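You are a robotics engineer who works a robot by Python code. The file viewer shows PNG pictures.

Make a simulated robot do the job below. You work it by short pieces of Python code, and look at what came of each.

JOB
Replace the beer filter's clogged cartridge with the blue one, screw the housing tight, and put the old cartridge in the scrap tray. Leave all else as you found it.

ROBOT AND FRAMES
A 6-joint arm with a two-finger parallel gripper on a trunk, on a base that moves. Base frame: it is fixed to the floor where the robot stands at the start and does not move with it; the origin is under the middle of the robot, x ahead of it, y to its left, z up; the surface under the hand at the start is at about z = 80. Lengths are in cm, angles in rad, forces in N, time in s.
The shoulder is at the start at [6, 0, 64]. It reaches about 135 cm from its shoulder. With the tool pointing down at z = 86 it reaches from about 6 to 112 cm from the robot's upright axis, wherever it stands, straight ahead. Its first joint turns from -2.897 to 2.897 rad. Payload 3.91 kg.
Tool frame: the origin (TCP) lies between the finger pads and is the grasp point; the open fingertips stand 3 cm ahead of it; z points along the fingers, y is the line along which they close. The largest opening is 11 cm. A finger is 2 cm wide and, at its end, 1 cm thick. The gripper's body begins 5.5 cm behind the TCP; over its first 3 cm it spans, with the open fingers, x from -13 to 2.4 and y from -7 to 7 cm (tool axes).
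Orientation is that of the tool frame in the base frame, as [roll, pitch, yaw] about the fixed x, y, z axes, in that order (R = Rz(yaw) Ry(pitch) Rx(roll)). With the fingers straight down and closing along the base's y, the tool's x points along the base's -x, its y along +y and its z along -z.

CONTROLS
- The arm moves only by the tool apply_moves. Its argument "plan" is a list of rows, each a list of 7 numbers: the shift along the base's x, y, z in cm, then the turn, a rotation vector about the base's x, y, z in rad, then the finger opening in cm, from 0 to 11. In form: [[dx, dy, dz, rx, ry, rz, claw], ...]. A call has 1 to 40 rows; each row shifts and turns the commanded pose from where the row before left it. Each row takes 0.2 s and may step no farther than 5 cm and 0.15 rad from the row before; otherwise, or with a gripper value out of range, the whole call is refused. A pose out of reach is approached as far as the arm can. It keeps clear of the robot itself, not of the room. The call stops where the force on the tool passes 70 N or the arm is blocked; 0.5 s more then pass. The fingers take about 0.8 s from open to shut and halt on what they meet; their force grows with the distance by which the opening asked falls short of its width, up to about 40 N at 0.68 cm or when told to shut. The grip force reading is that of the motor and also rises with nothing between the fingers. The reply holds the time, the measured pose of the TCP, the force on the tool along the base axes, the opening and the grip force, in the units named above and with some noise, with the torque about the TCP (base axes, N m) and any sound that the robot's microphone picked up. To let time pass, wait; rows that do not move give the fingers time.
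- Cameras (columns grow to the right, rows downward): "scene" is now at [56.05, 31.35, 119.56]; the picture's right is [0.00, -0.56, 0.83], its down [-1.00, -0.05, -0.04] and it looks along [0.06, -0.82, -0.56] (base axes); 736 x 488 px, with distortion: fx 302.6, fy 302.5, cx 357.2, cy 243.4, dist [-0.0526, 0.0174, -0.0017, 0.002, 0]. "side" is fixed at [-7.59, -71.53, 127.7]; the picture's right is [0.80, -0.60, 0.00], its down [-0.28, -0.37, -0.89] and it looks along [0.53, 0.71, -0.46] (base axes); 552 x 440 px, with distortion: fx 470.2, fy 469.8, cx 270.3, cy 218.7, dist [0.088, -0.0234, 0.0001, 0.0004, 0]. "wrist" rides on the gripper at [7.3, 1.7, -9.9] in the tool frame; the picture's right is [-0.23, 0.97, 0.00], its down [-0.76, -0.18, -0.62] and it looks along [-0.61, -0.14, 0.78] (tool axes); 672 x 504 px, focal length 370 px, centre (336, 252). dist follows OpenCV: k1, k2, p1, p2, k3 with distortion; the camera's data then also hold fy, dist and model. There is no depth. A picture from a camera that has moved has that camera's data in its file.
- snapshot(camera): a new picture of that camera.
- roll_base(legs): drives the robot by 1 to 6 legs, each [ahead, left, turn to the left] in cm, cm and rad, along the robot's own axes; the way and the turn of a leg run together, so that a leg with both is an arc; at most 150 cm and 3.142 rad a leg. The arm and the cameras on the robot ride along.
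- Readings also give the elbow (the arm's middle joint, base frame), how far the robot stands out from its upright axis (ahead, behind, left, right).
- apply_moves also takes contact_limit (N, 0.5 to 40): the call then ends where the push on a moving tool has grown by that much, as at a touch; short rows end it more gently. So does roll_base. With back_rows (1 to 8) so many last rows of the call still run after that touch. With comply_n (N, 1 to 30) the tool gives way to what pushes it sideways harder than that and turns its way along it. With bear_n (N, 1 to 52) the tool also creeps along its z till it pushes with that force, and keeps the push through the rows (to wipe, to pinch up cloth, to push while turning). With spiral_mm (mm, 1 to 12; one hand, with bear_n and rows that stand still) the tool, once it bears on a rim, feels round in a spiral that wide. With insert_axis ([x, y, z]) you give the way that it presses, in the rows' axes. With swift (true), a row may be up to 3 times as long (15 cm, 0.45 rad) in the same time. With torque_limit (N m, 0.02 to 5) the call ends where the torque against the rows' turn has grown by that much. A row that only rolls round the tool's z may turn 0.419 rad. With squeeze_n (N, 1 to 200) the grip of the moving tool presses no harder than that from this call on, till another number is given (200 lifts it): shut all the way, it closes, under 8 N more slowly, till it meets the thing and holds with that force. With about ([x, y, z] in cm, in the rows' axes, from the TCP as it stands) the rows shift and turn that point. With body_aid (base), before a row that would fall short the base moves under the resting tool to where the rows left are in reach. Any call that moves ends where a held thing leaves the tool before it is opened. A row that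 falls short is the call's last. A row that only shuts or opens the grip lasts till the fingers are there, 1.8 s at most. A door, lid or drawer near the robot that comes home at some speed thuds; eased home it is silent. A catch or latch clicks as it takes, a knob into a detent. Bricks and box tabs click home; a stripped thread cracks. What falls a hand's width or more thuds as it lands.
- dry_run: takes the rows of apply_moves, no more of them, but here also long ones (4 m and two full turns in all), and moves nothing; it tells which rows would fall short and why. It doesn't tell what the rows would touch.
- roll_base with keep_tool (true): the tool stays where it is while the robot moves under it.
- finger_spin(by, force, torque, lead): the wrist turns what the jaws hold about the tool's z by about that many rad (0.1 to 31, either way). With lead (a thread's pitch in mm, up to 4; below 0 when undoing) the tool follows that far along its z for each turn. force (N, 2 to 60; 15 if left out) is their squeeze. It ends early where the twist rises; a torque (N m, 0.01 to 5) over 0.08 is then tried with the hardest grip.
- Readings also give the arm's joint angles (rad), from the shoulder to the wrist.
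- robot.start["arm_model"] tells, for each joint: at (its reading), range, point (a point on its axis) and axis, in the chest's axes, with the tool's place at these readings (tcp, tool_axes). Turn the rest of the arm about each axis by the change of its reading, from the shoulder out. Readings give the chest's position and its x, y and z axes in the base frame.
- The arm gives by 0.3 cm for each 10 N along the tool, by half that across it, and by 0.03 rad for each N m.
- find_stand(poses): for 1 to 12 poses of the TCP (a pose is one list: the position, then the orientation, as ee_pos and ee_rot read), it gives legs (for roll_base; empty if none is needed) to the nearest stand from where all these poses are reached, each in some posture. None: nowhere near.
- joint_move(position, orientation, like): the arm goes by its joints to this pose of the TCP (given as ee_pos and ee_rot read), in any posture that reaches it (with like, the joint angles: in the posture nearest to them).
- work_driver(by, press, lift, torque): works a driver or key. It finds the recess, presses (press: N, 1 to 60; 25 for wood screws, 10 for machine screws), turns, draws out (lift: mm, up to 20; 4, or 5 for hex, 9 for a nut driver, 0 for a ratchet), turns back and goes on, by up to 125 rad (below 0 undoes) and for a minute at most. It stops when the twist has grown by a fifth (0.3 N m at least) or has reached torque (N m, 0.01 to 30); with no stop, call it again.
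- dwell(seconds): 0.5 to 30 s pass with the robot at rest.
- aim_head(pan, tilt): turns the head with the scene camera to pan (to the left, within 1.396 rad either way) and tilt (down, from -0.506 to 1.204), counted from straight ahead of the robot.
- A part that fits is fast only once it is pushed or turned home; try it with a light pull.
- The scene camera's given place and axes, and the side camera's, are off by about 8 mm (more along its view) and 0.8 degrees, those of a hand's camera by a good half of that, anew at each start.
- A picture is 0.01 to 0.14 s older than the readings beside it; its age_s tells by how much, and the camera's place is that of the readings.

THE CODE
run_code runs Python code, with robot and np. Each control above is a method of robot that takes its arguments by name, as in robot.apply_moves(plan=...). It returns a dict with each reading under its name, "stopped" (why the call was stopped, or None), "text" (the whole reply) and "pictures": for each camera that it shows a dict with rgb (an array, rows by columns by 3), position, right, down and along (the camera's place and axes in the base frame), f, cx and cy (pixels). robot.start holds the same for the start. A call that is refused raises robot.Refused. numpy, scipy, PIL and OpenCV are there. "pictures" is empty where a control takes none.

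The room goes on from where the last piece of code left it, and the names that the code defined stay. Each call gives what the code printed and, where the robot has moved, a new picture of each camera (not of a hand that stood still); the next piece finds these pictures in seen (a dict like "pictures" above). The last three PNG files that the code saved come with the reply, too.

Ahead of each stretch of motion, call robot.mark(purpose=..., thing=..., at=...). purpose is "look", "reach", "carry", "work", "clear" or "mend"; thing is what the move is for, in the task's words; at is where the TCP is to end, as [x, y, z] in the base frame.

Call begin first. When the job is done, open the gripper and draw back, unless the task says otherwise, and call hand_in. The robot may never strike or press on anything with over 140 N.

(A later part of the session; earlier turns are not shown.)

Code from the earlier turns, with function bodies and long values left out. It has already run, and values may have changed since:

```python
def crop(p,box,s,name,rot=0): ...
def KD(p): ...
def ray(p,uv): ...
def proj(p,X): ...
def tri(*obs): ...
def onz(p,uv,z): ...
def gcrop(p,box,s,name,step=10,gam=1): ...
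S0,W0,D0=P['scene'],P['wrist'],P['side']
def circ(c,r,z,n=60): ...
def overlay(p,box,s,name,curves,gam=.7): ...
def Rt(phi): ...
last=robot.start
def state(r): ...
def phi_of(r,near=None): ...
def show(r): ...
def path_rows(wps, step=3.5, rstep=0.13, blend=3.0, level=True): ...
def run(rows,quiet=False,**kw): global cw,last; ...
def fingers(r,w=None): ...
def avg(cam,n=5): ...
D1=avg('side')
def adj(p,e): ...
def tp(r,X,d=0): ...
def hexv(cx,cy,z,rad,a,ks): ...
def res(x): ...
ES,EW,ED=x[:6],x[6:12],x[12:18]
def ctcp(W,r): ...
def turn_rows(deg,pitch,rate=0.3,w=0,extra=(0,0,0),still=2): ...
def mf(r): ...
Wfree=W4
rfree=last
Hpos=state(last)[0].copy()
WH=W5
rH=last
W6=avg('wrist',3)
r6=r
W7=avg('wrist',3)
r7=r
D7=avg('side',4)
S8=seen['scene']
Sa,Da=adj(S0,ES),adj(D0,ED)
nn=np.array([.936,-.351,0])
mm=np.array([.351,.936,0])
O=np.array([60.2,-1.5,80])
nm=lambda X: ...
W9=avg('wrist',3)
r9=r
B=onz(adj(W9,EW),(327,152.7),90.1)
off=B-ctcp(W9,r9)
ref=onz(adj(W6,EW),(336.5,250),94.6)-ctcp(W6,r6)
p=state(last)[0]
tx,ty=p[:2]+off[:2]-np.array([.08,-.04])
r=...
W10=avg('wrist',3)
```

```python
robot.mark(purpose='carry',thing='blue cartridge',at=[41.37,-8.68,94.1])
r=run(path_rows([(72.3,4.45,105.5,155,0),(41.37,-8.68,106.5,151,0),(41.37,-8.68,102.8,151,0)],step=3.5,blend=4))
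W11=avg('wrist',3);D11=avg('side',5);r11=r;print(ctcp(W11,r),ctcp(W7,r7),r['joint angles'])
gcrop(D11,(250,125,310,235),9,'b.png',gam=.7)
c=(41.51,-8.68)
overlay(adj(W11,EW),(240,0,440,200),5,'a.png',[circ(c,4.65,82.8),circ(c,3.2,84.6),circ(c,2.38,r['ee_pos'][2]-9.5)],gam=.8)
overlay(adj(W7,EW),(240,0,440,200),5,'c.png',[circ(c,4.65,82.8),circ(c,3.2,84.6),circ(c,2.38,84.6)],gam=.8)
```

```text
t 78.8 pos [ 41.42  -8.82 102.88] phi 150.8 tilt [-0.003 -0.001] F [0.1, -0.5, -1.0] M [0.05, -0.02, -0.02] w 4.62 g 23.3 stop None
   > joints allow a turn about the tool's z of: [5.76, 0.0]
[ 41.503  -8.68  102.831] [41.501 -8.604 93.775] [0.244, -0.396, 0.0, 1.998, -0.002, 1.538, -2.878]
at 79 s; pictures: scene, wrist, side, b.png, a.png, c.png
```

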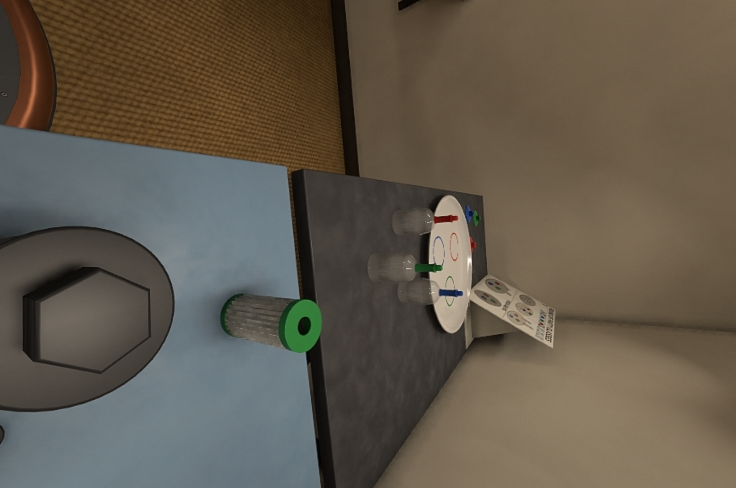

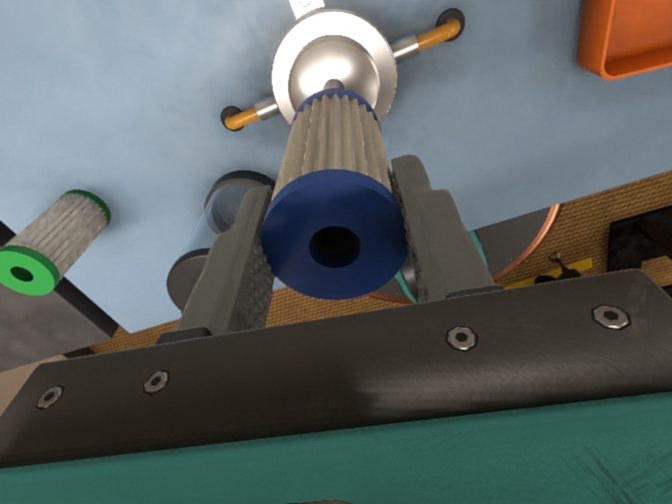

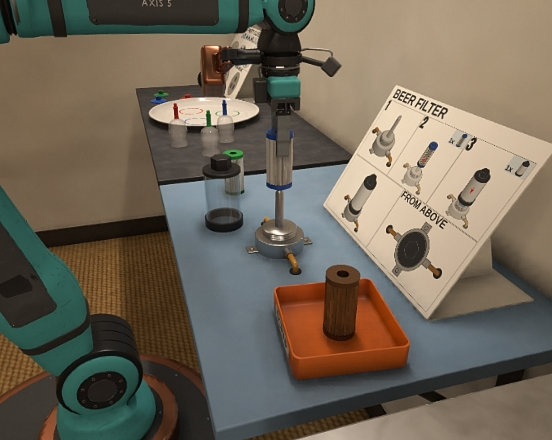

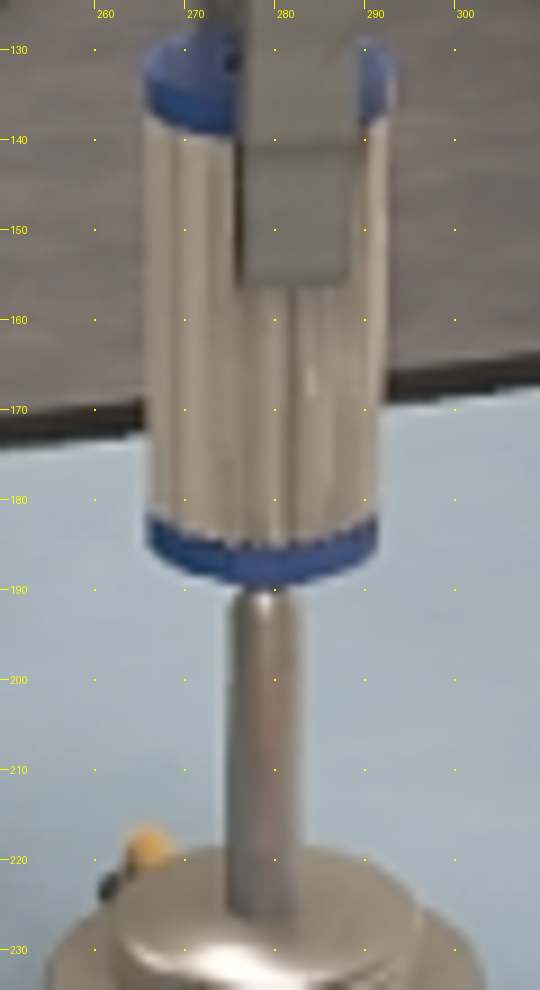

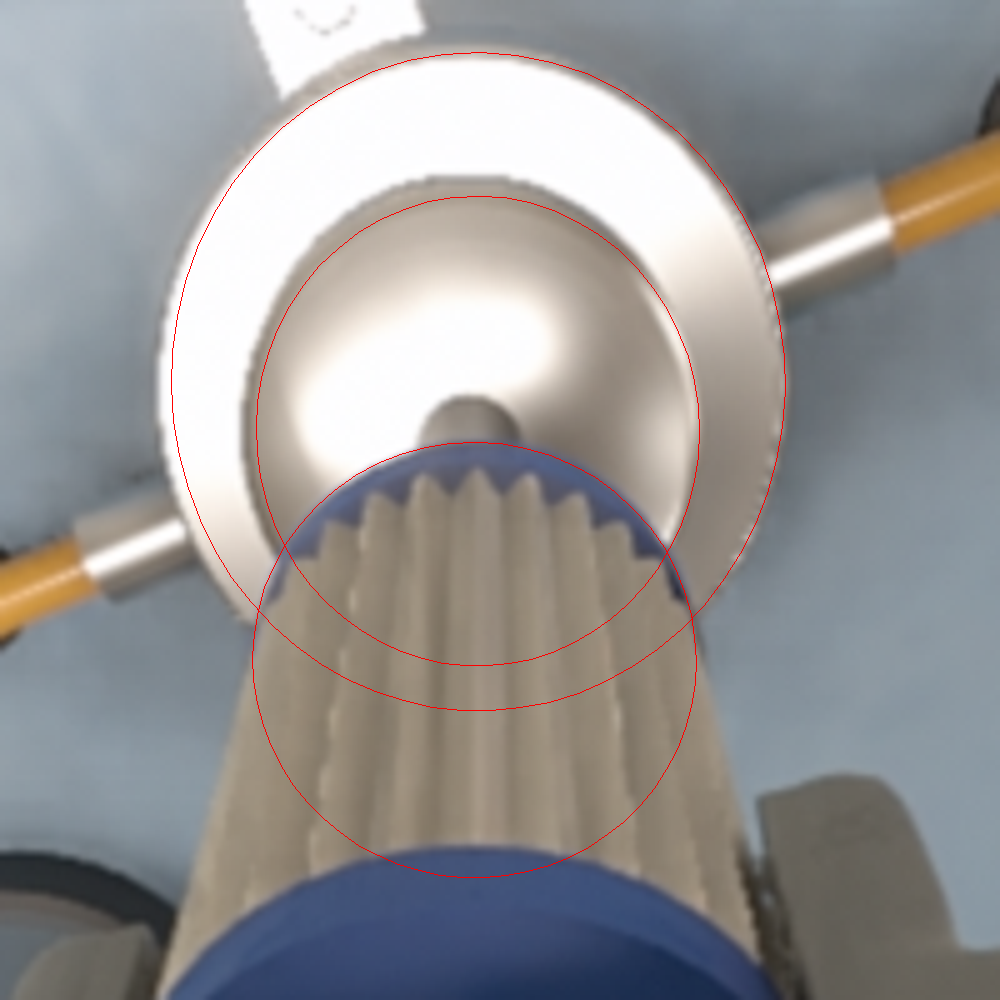

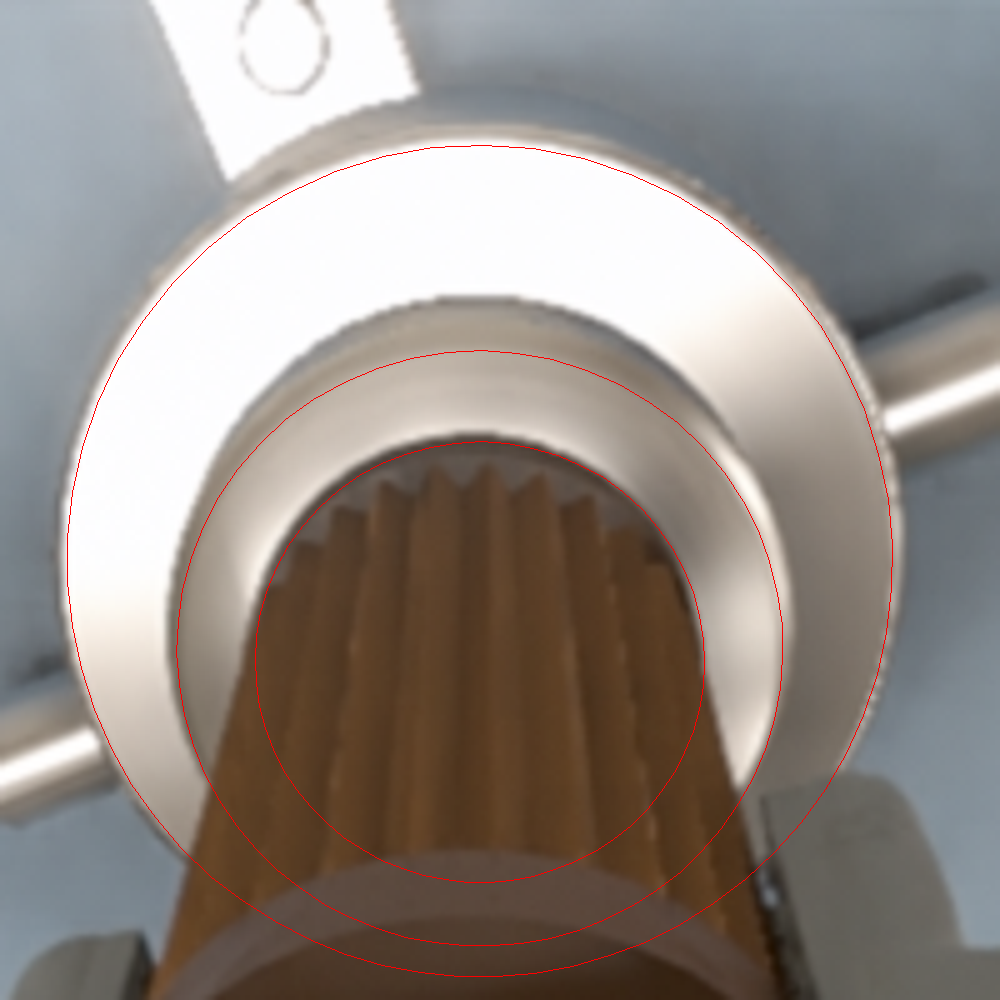

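```python
r=run([[.05,.05,-.5,0,0,0,0]]+[[0,0,-.5,0,0,0,0]]*19,contact_limit=8)
W12=avg('wrist',3);D12=avg('side',5);print(ctcp(W12,r))
gcrop(D12,(245,155,315,265),9,'a.png',gam=.7);gcrop(D7,(245,155,315,265),9,'b.png',gam=.7)
```

```text
t 83.3 pos [41.5  -8.65 94.1 ] phi 150.8 tilt [-0.003 -0.001] F [-0.6, -1.8, 0.7] M [-0.02, -0.01, 0.02] w 4.62 g 23.2 stop stopped in row 20: the force on the tool changed by as much as was asked; the commanded pose now lies on the row's line, as far along as the tool got
   > joints allow a turn about the tool's z of: [5.76, 0.0]
   > stopped in row 20: the force on the tool changed by as much as was asked; the commanded pose now lies on the row's line, as far along as the tool got
[41.573 -8.55  94.111]
at 83 s; pictures: scene, wrist, side, a.png, b.png
```

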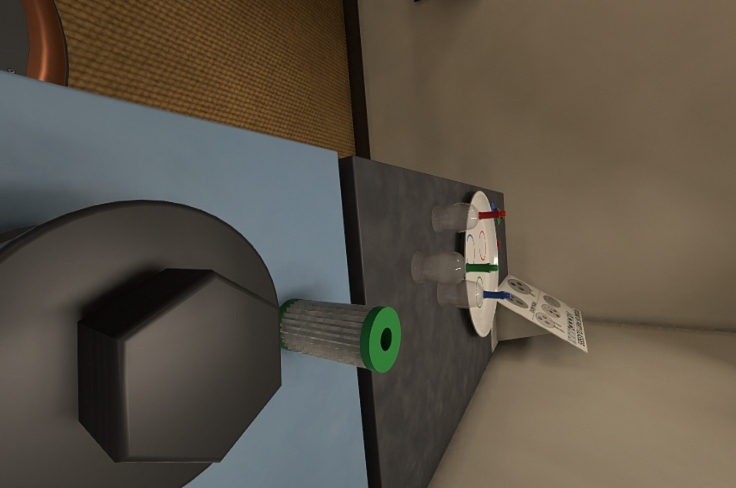

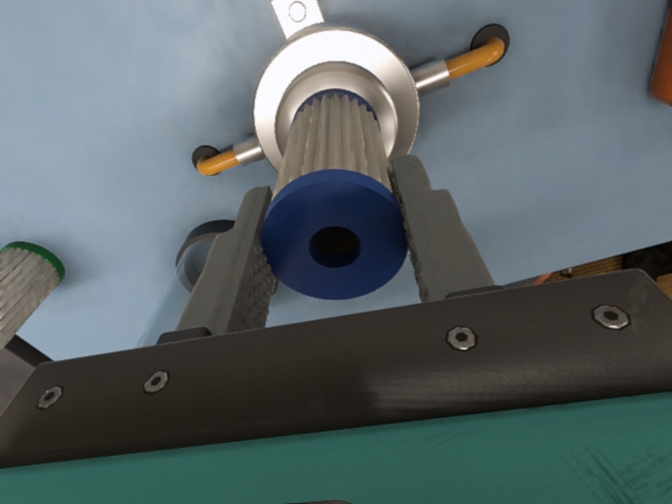

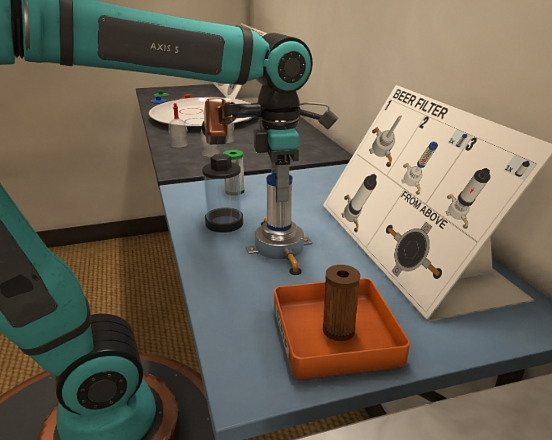

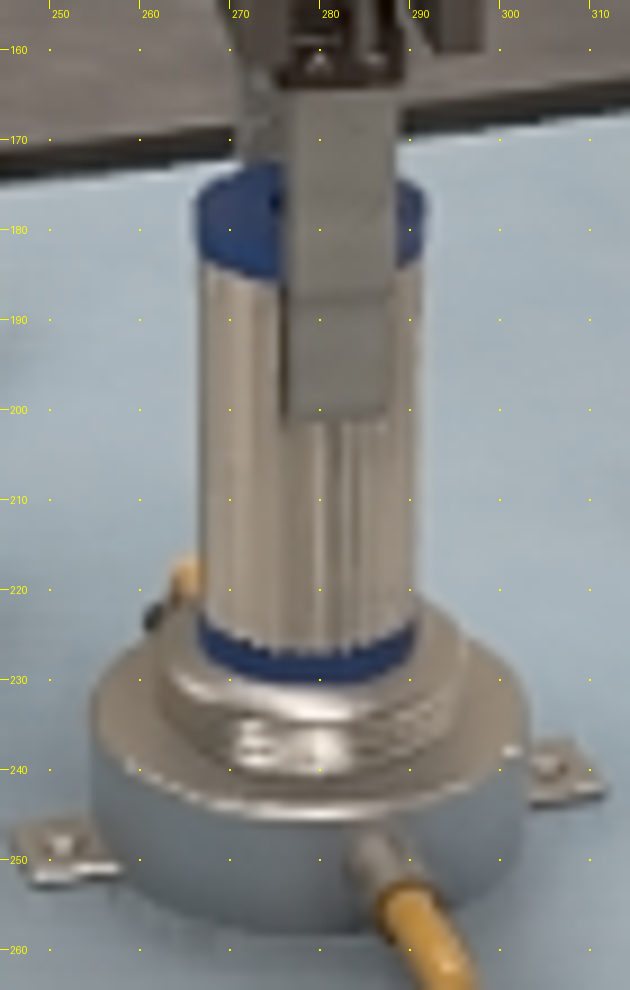

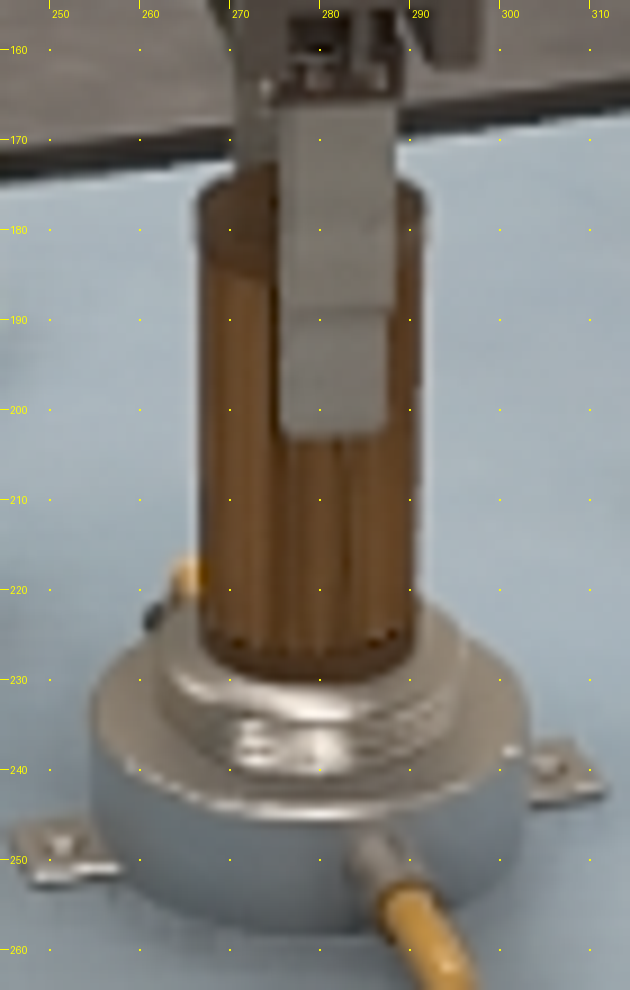

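```python
robot.mark(purpose='clear',thing='blue cartridge',at=[41.5,-8.65,101])
r=run([[0,0,0,0,0,0,6.8]],quiet=True)
robot.mark(purpose='reach',thing='filter housing',at=[float(v) for v in Hpos])
r=run(path_rows([(41.5,-8.65,101.5,151,6.8),(Hpos[0],Hpos[1],101.5,151,6.5),(Hpos[0],Hpos[1],96.35,151,6)],step=3,blend=2.5))
W13=avg('wrist',3);print(ctcp(W13,r),ctcp(WH,rH))
gcrop(W13,(230,10,440,280),4,'a.png',gam=.7);gcrop(WH,(230,10,440,280),4,'b.png',gam=.7)
```

```text
t 86.5 pos [37.99  6.23 96.24] phi 150.7 tilt [0.004 0.001] F [-0.2, 0.3, 0.1] M [-0.03, -0.01, 0.02] w 6.13 g 0.1 stop None
   > joints allow a turn about the tool's z of: [5.411, -0.524]
[38.085  6.26  96.226] [38.1    6.313 96.188]
at 86 s; pictures: scene, wrist, side, a.png, b.png
```

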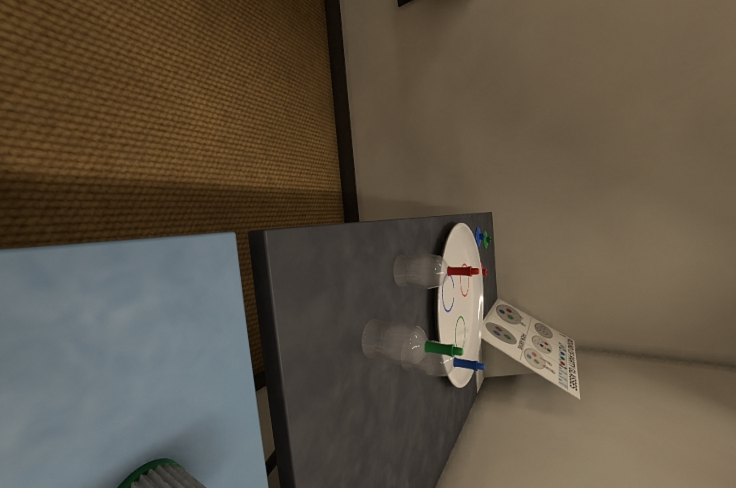

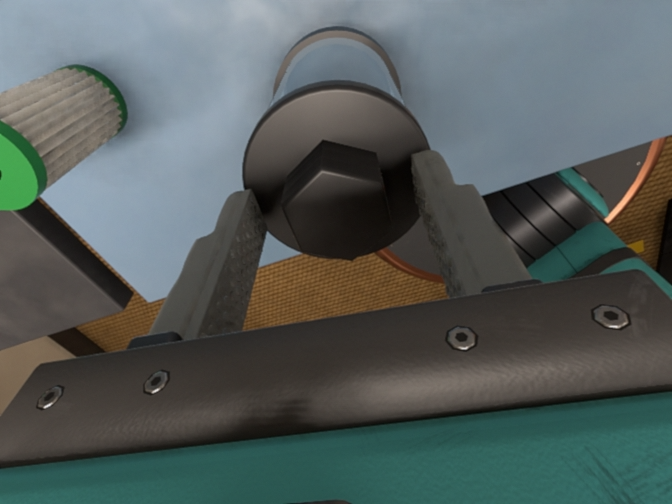

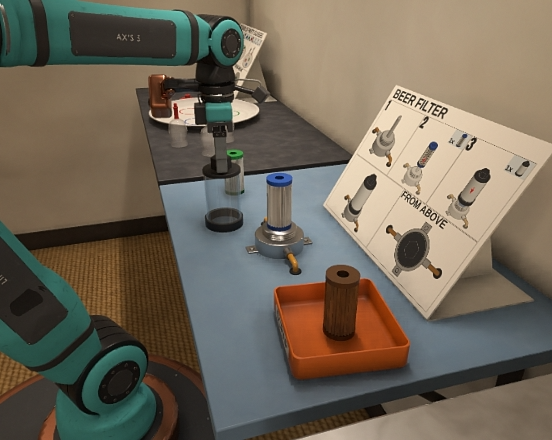

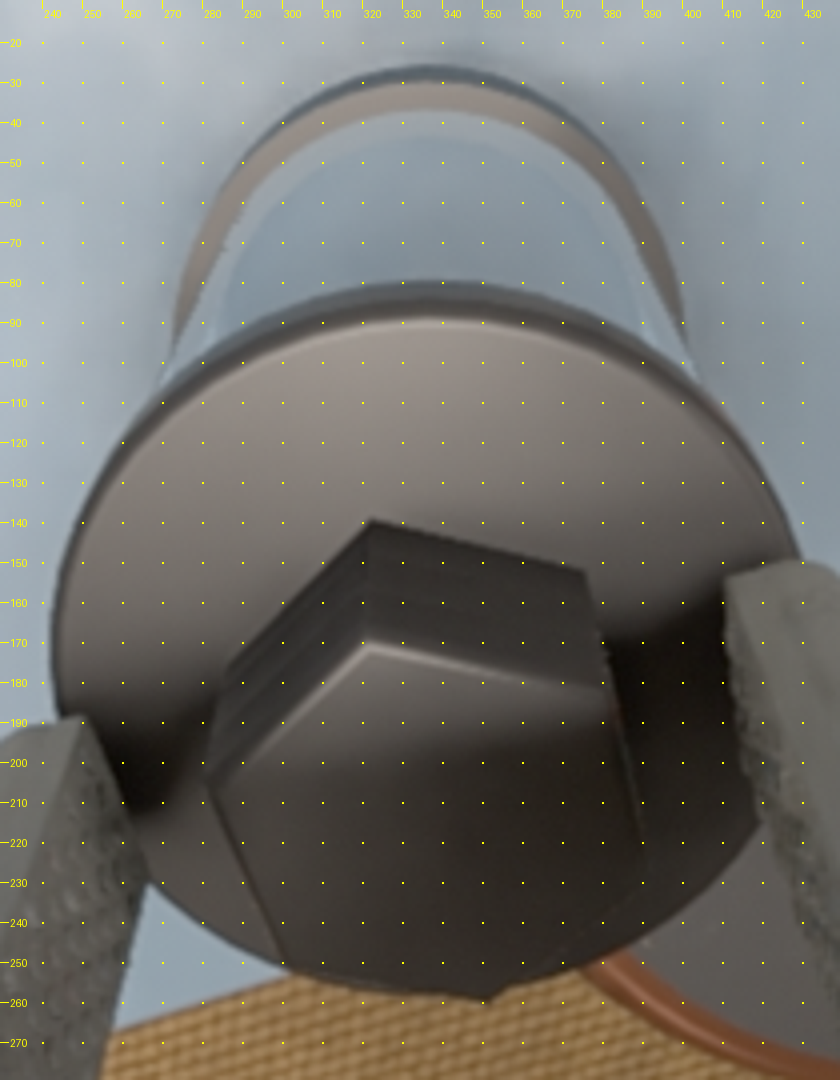

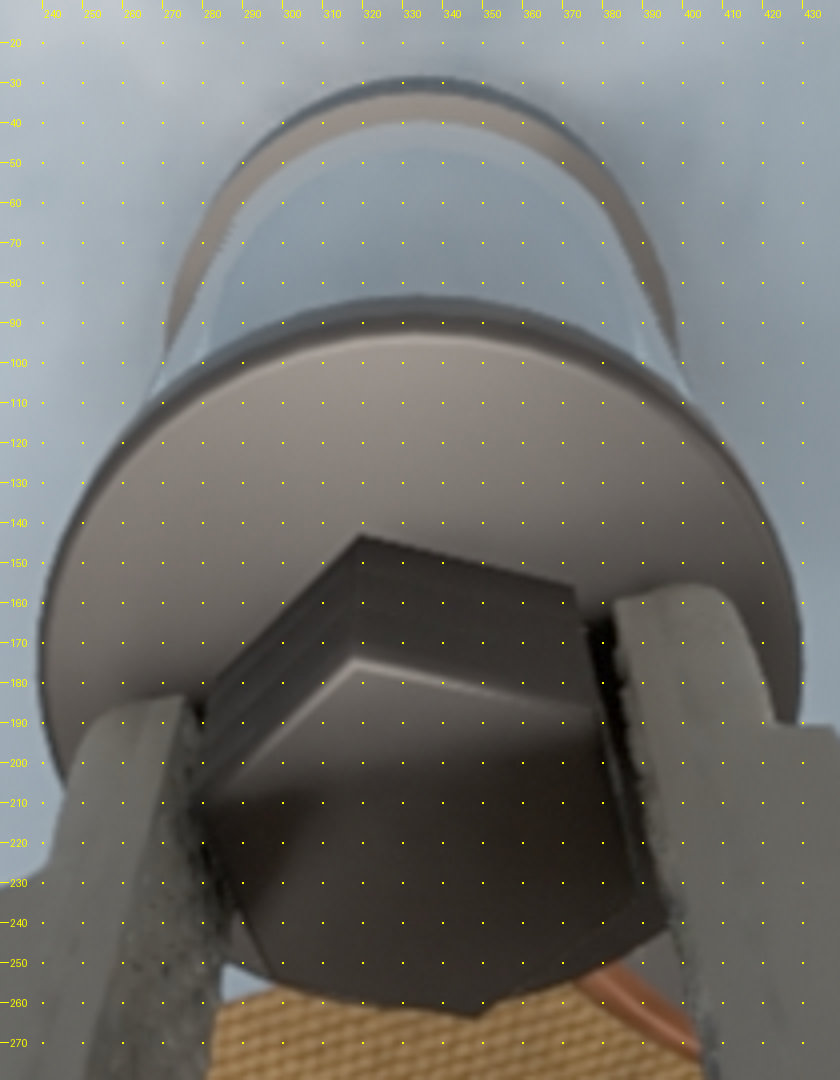

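```python
r=run([[.03,-.12,-.03,0,0,0,5],[0,0,0,0,0,0,0],[0,0,0,0,0,0,0]],squeeze_n=200)
robot.mark(purpose='carry',thing='filter housing',at=[41.4,-8.7,100.3])
if 3.4<r['width']<4.3:
    r=run(path_rows([(Hpos[0],Hpos[1]-.1,114.5,151,0),(41.4,-8.7,114.5,151,0),(41.4,-8.7,112.2,151,0)],step=3.5,blend=3))
    if r['stopped'] is None and np.linalg.norm(np.array(r['ee_pos'][:2])-(41.4,-8.7))<.4:
        r=run(path_rows([(41.4,-8.7,101.8,151,0)],step=1.8))
W14=avg('wrist',3);D14=avg('side',4);print(ctcp(W14,r),ctcp(Wfree,rfree))
gcrop(W14,(240,0,430,160),5,'a.png',gam=.8);gcrop(Wfree,(240,0,430,160),5,'b.png',gam=.8);gcrop(D14,(235,125,325,265),7,'c.png',gam=.6)
```

```text
t 87.3 pos [37.99  6.   96.25] phi 150.7 tilt [0.005 0.003] F [-0.3, -1.0, 1.5] M [0.02, 0.01, 0.0] w 4.07 g 39.2 stop None
   > mean force: [-0.76, 0.15, 1.91]
   > joints allow a turn about the tool's z of: [5.411, -0.524]
t 90.2 pos [ 41.77  -8.73 112.31] phi 151.4 tilt [ 0.001 -0.   ] F [0.5, 1.0, -1.4] M [0.0, -0.03, 0.04] w 4.07 g 40.1 stop None
   > joints allow a turn about the tool's z of: [5.76, 0.0]
t 92.4 pos [ 41.22  -8.74 101.64] phi 150.8 tilt [-0.001  0.002] F [0.1, 0.3, -1.5] M [0.01, 0.01, 0.03] w 4.07 g 40.0 stop None
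   > joints allow a turn about the tool's z of: [5.76, 0.0]
[ 41.422  -8.667 101.495] [ 41.638  -8.583 100.643]
at 92 s; pictures: scene, wrist, side, a.png, b.png, c.png
```

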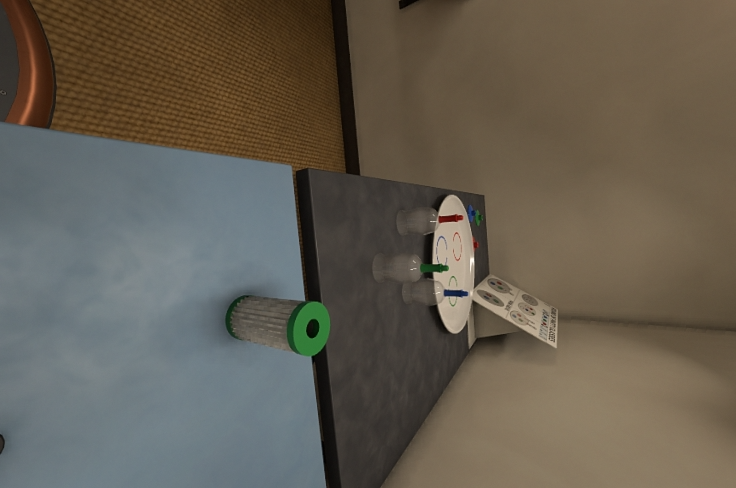

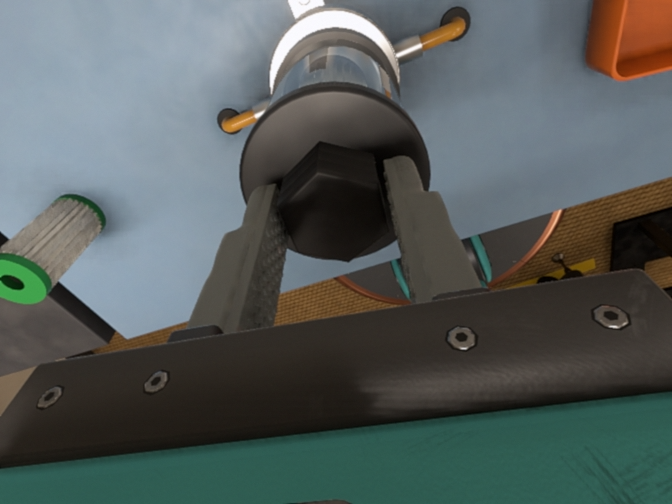

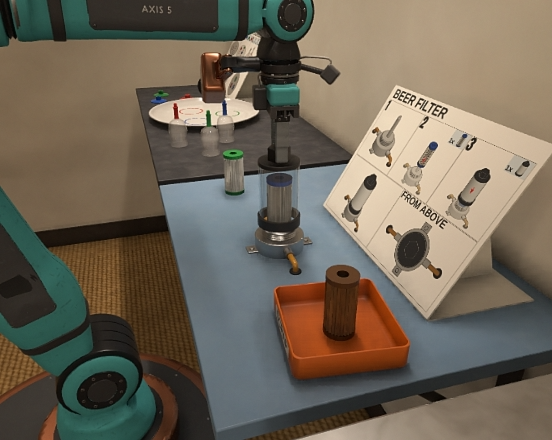

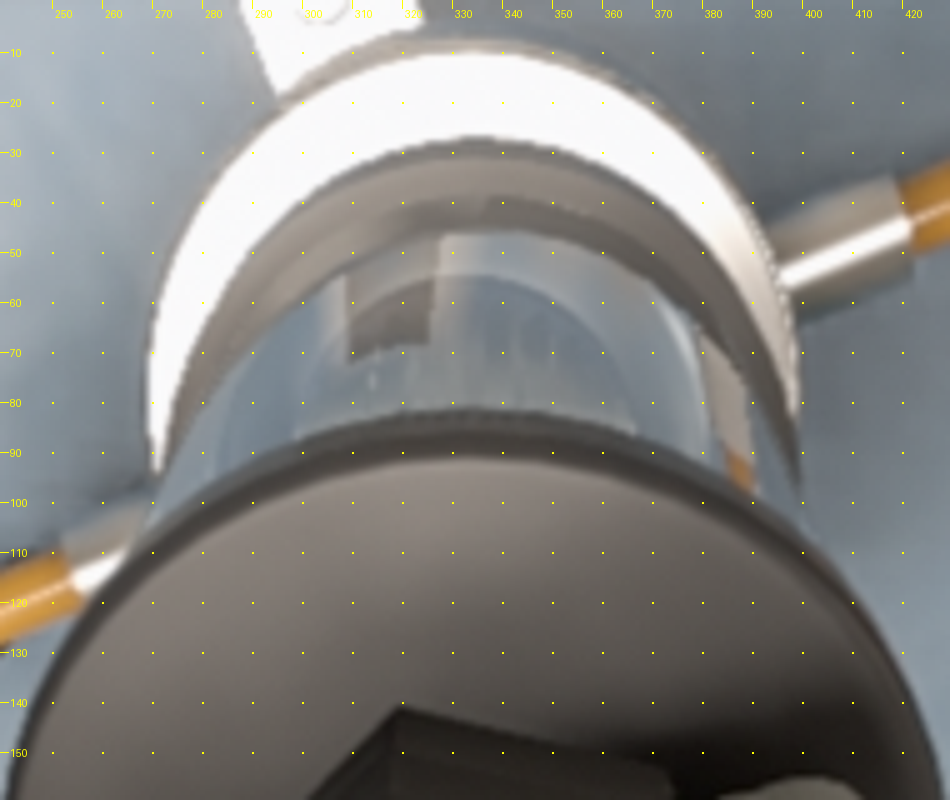

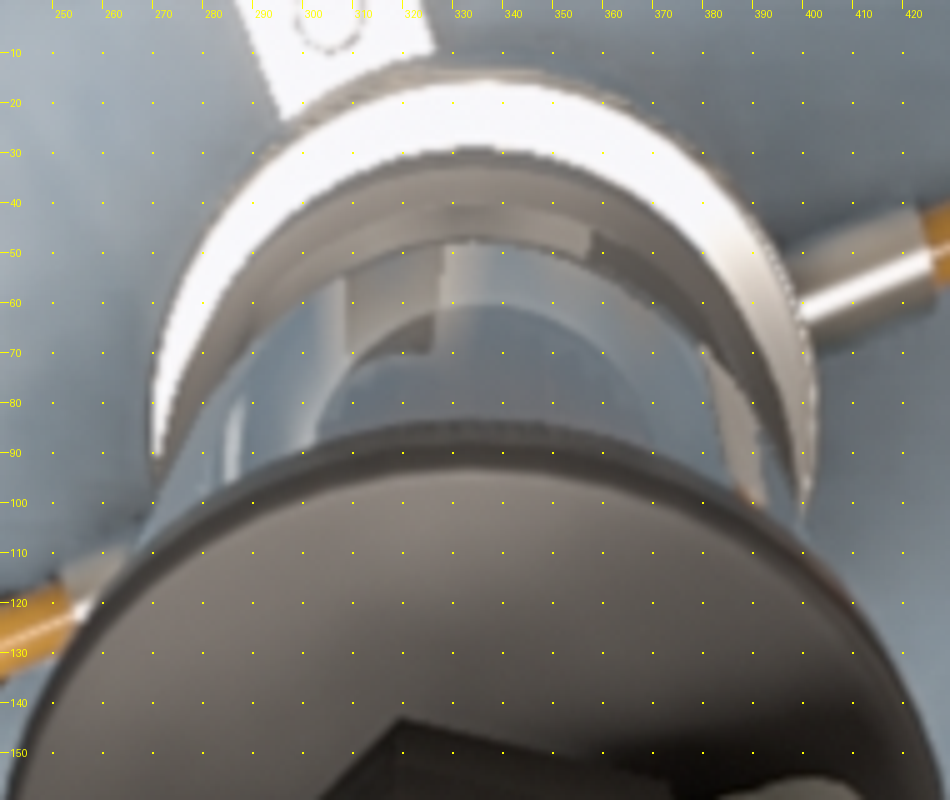

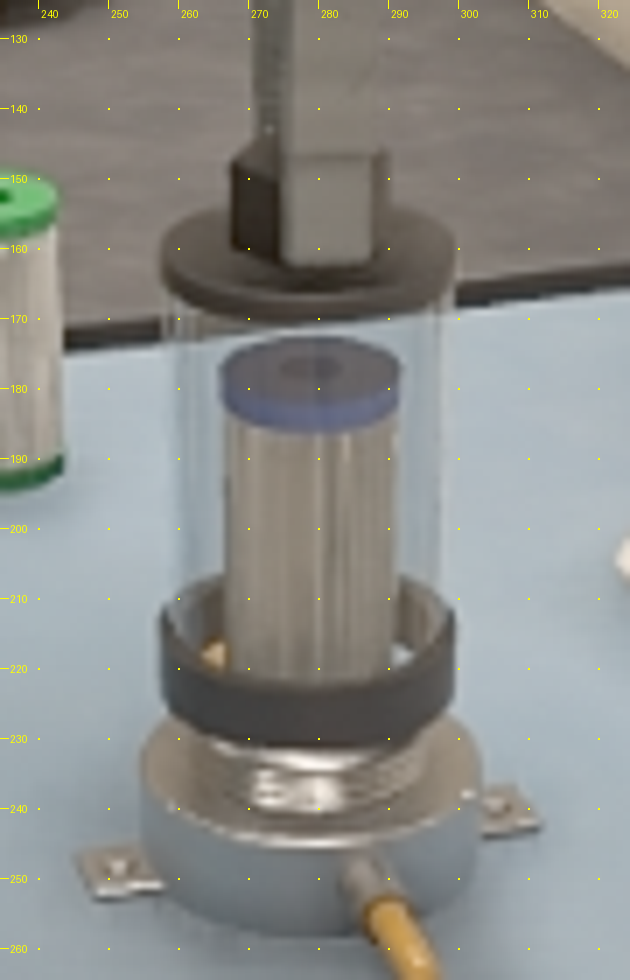

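```python
r=run([[.13,.02,-.25,0,0,0,0]]+[[0,0,-.25,0,0,0,0]]*7,contact_limit=5)
W15=avg('wrist',3);D15=avg('side',4);print(ctcp(W15,r))
gcrop(W15,(240,0,430,160),5,'a.png',gam=.8);gcrop(D15,(235,125,325,265),7,'c.png',gam=.6)
```

```text
t 94.2 pos [ 41.34  -8.72 100.46] phi 150.8 tilt [-0.003  0.003] F [-0.5, -1.7, -2.2] M [-0.06, 0.01, -0.03] w 4.06 g 40.3 stop stopped in row 7: the force on the tool changed by as much as was asked; the commanded pose now lies on the row's line, as far along as the tool got
   > joints allow a turn about the tool's z of: [5.76, 0.0]
   > stopped in row 7: the force on the tool changed by as much as was asked; the commanded pose now lies on the row's line, as far along as the tool got
[ 41.512  -8.644 100.461]
at 94 s; pictures: scene, wrist, side, a.png, c.png
```

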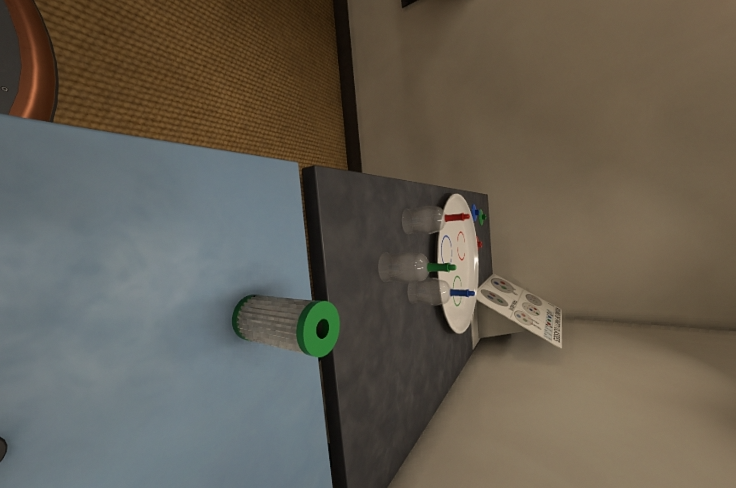

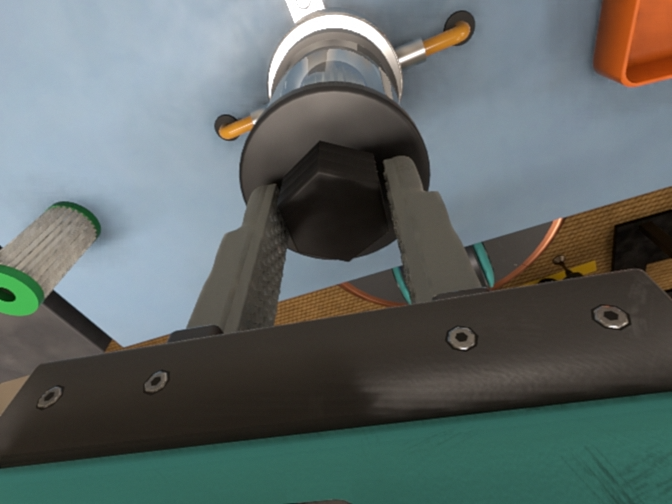

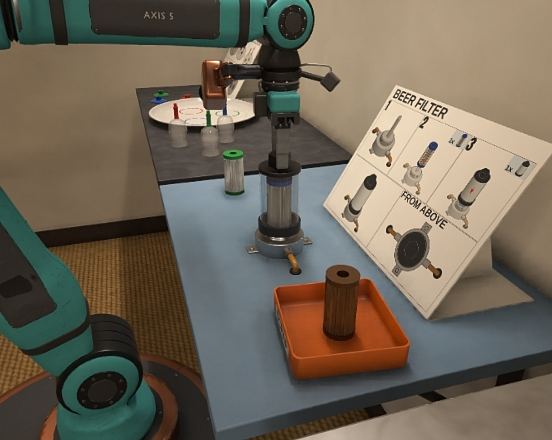

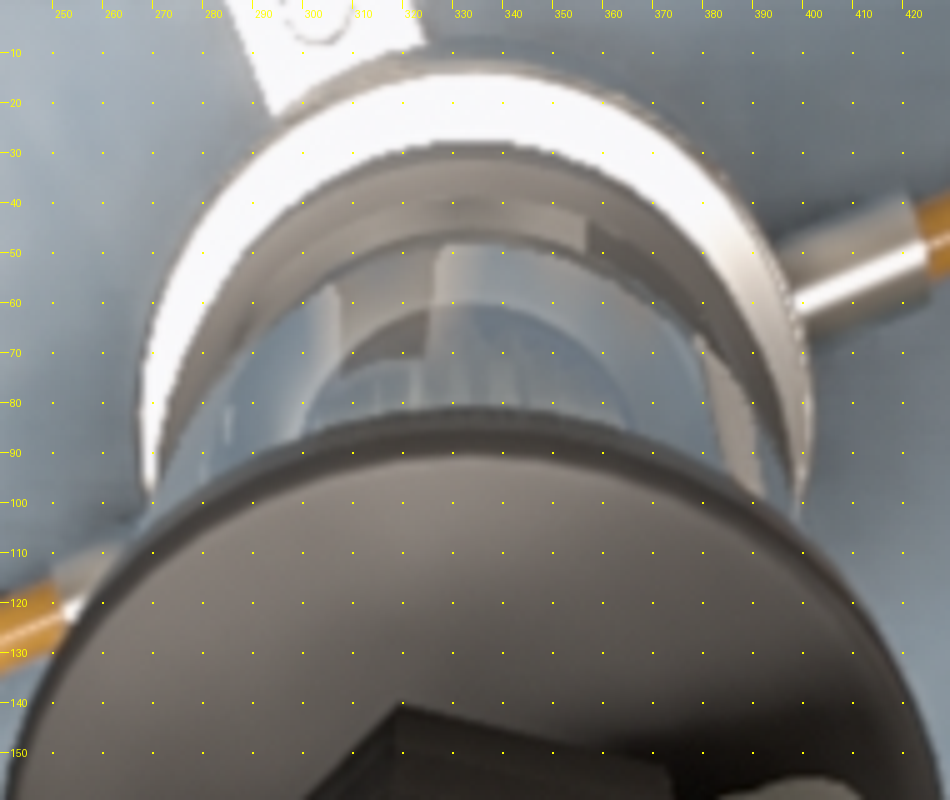

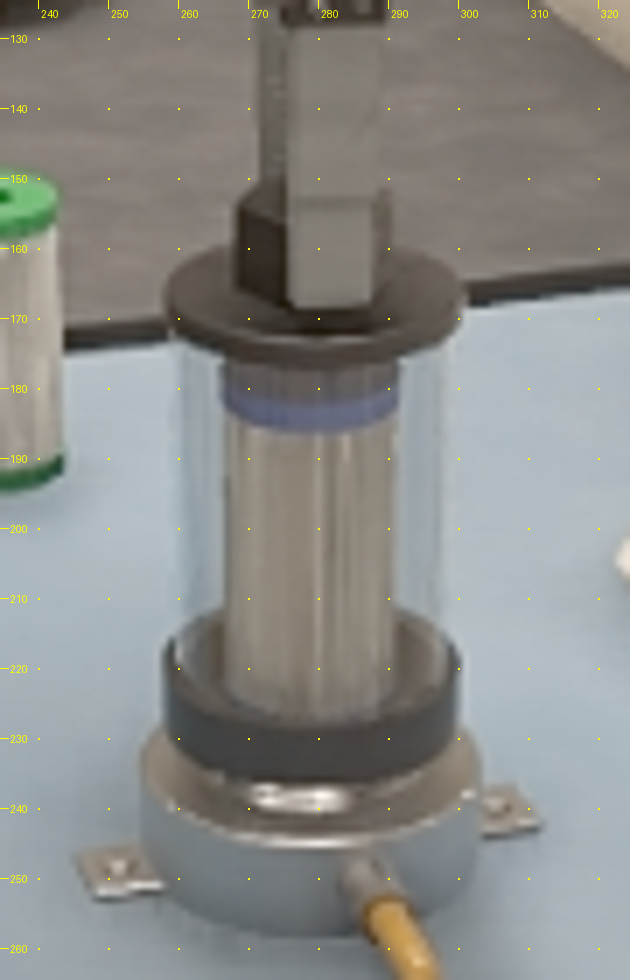

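```python
robot.mark(purpose='work',thing='filter housing',at=[41.35,-8.75,99.2])
r=run([[0,-.02,-.2,0,0,0,0]]+turn_rows(-300,0.38,still=2),torque_limit=0.4)
W16=avg('wrist',3);D16=avg('side',4);print(ctcp(W16,r))
gcrop(D16,(235,125,325,265),7,'c.png',gam=.6)
```

```text
t 98.9 pos [ 41.32  -8.66 100.04] phi -148.9 tilt [-0.003 -0.002] F [-0.1, -2.4, 6.4] M [-0.01, -0.02, 0.03] w 4.06 g 40.2 stop None
   > mean force: [-0.27, -2.85, 6.59]
   > joints allow a turn about the tool's z of: [0.524, -5.236]
[ 41.507  -8.666 100.164]
at 99 s; pictures: scene, wrist, side, c.png
```

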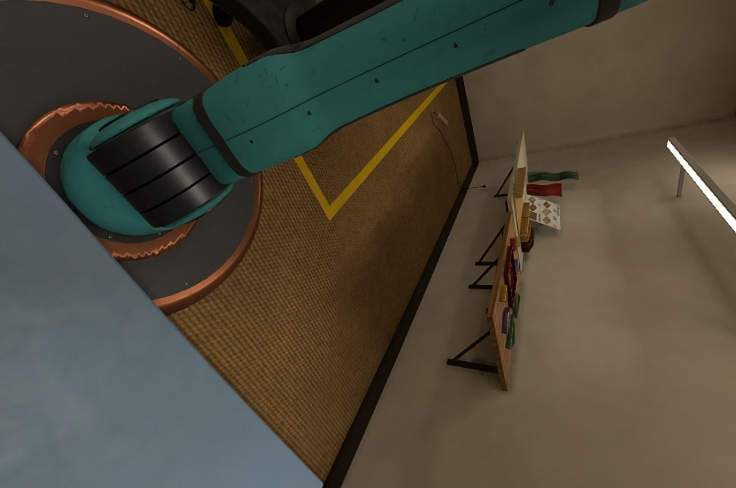

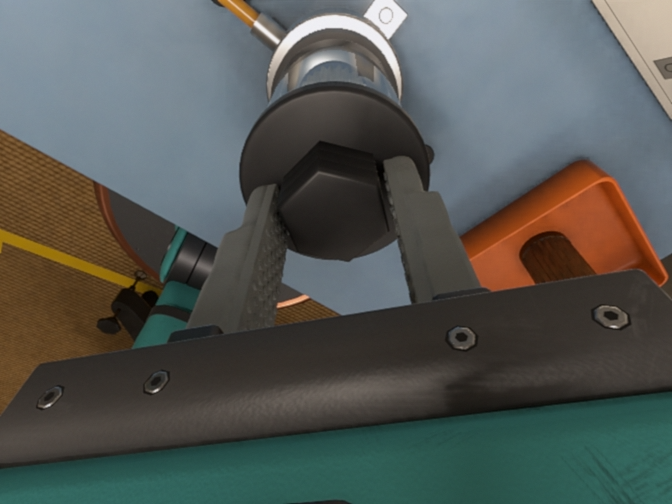

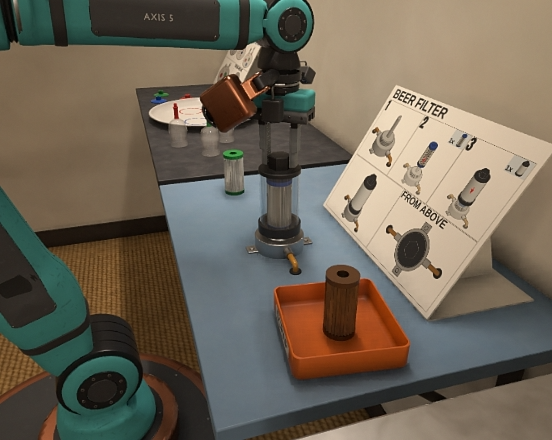

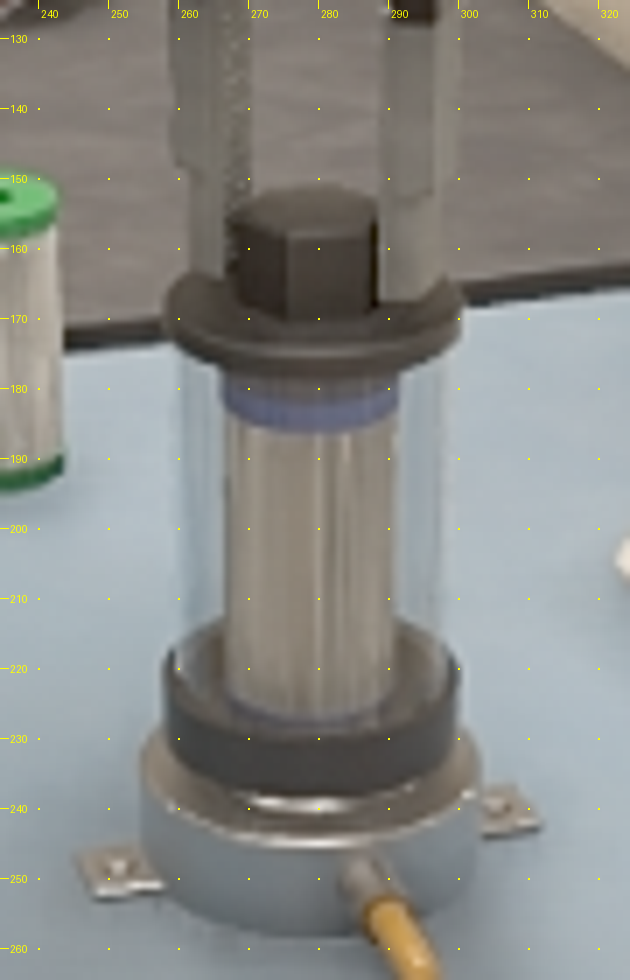

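```python
def regrip():
    f=mf(last)
    return run([[0,0,float(np.clip(f[2]*.03,-.3,.3)),0,0,0,0],[0,0,0,0,0,0,5.6]]+turn_rows(300,0,rate=.4,w=5.6,still=1)+[[0,0,0,0,0,0,0],[0,0,0,0,0,0,0]])
back=300
for i in range(2):
    r=regrip()
    if r['stopped'] or not 3.3<r['width']<4.3: break
    r=run(turn_rows(-300,0.4,extra=(0,0,-.07),still=2),torque_limit=0.4)
    if r['stopped']: break
    back+=300
W16=avg('wrist',3);D16=avg('side',4);print(back,ctcp(W16,r))
gcrop(D16,(235,125,325,265),7,'c.png',gam=.6)
```

```text
t 104.0 pos [ 41.12  -8.7  100.07] phi 151.2 tilt [-0.002 -0.005] F [-0.7, -2.6, -0.2] M [-0.03, -0.02, 0.04] w 4.06 g 39.8 stop None
   > mean force: [-0.55, -1.11, -0.03]
   > joints allow a turn about the tool's z of: [5.76, 0.0]
t 108.6 pos [41.27 -8.82 99.73] phi -149.1 tilt [ 0.002 -0.002] F [-2.6, -3.5, 0.6] M [-0.01, -0.04, 0.06] w 4.06 g 39.9 stop None
   > mean force: [-0.4, -4.59, 0.24]
   > joints allow a turn about the tool's z of: [0.524, -5.236]
t 113.6 pos [41.36 -8.7  99.8 ] phi 151.2 tilt [0.001 0.003] F [-0.5, -1.5, -0.4] M [-0.02, 0.0, -0.03] w 4.05 g 39.6 stop None
   > mean force: [-0.53, -1.31, 0.05]
   > joints allow a turn about the tool's z of: [5.76, 0.0]
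t 118.2 pos [41.1  -8.85 99.34] phi -148.9 tilt [-0.002  0.001] F [-1.6, -3.5, 0.7] M [-0.02, -0.01, 0.02] w 4.05 g 40.0 stop None
   > mean force: [-3.0, -3.63, 0.01]
   > joints allow a turn about the tool's z of: [0.524, -5.236]
900 [41.4   -8.709 99.352]
at 118 s; pictures: scene, wrist, side, c.png
```

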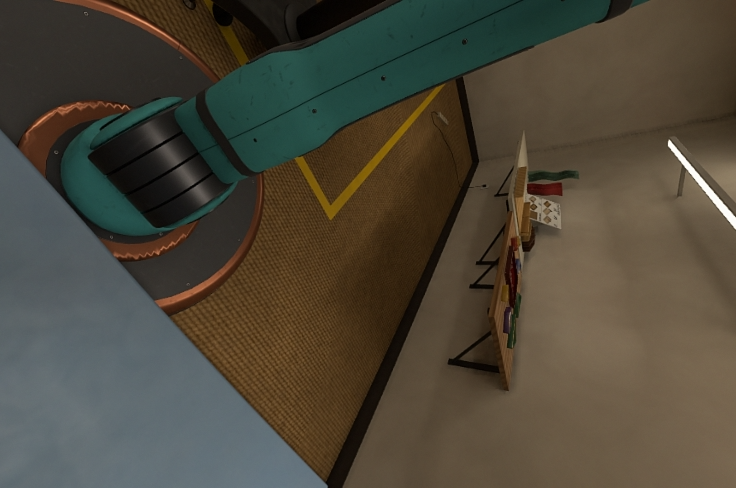

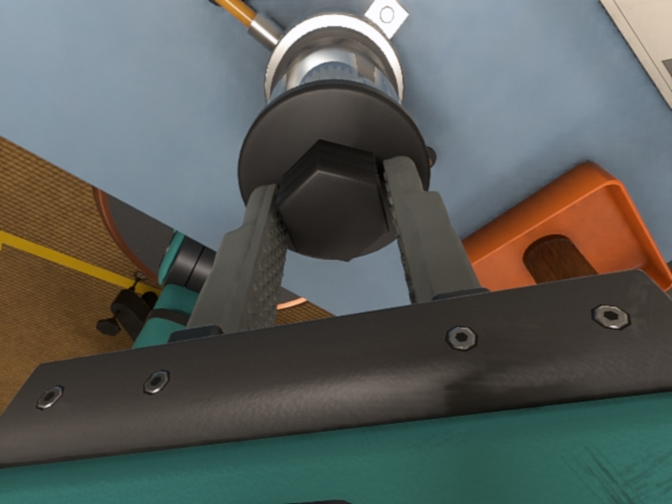

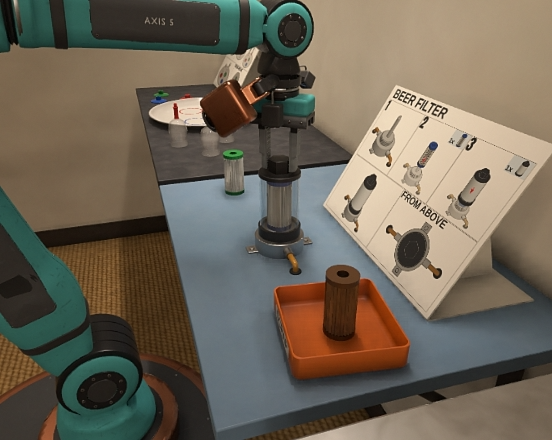

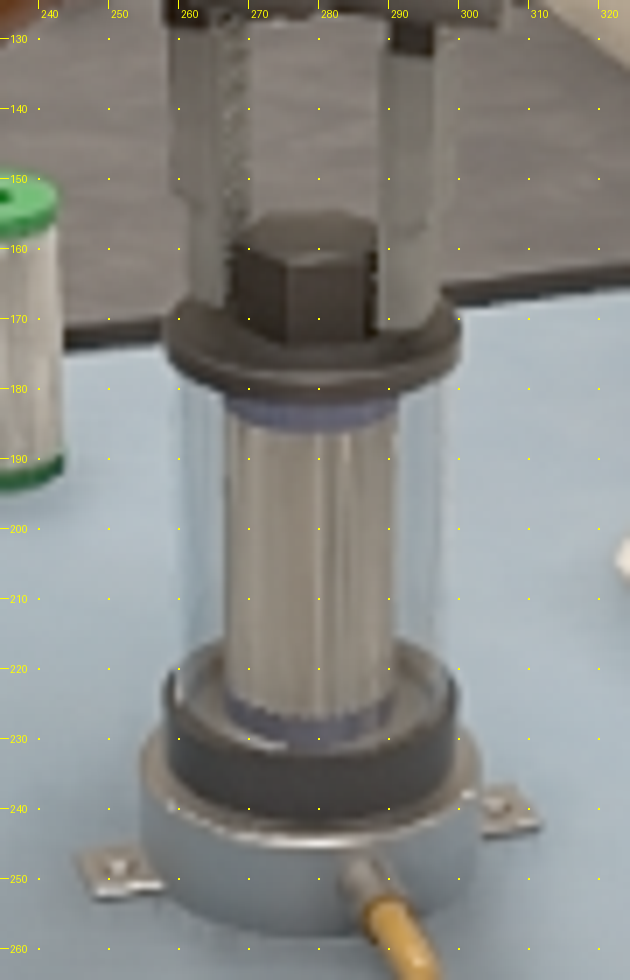

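```python
r=regrip()
rows=[[-.01,-.02,-.01,0,0,-.12,0]]+[[0,0,-.4*a/6.283,0,0,-a,0] for a in [.24,.3,.3,.3,.3,.25,.18,.12]+[.1]*30]
print(np.degrees(sum(x[5] for x in rows)))
r=run(rows,torque_limit=0.45)
W17=avg('wrist',3);D17=avg('side',6);print(ctcp(W17,r))
gcrop(D17,(235,125,325,265),7,'c.png',gam=.6);gcrop(D1,(235,125,325,265),7,'b.png',gam=.6);gcrop(W17,(220,110,460,290),5,'a.png',gam=.55)
```

```text
t 123.2 pos [41.28 -8.84 99.33] phi 151.2 tilt [-0.003 -0.004] F [-0.1, -2.4, 0.3] M [0.0, -0.01, -0.05] w 4.06 g 40.1 stop None
   > mean force: [-0.31, -0.87, 0.0]
   > joints allow a turn about the tool's z of: [5.76, 0.0]
-292.78143331185066
t 128.1 pos [41.31 -8.75 99.17] phi -30.3 tilt [-0.     0.001] F [-2.7, -0.9, -0.3] M [-0.01, 0.0, -0.36] w 4.06 g 39.8 stop stopped in row 21: the torque grew by the amount asked; the commanded pose is now the measured one
   > joints allow a turn about the tool's z of: [2.618, -3.142]
   > stopped in row 21: the torque grew by the amount asked; the commanded pose is now the measured one
[41.409 -8.62  99.094]
at 128 s; pictures: scene, wrist, side, c.png, b.png, a.png
```

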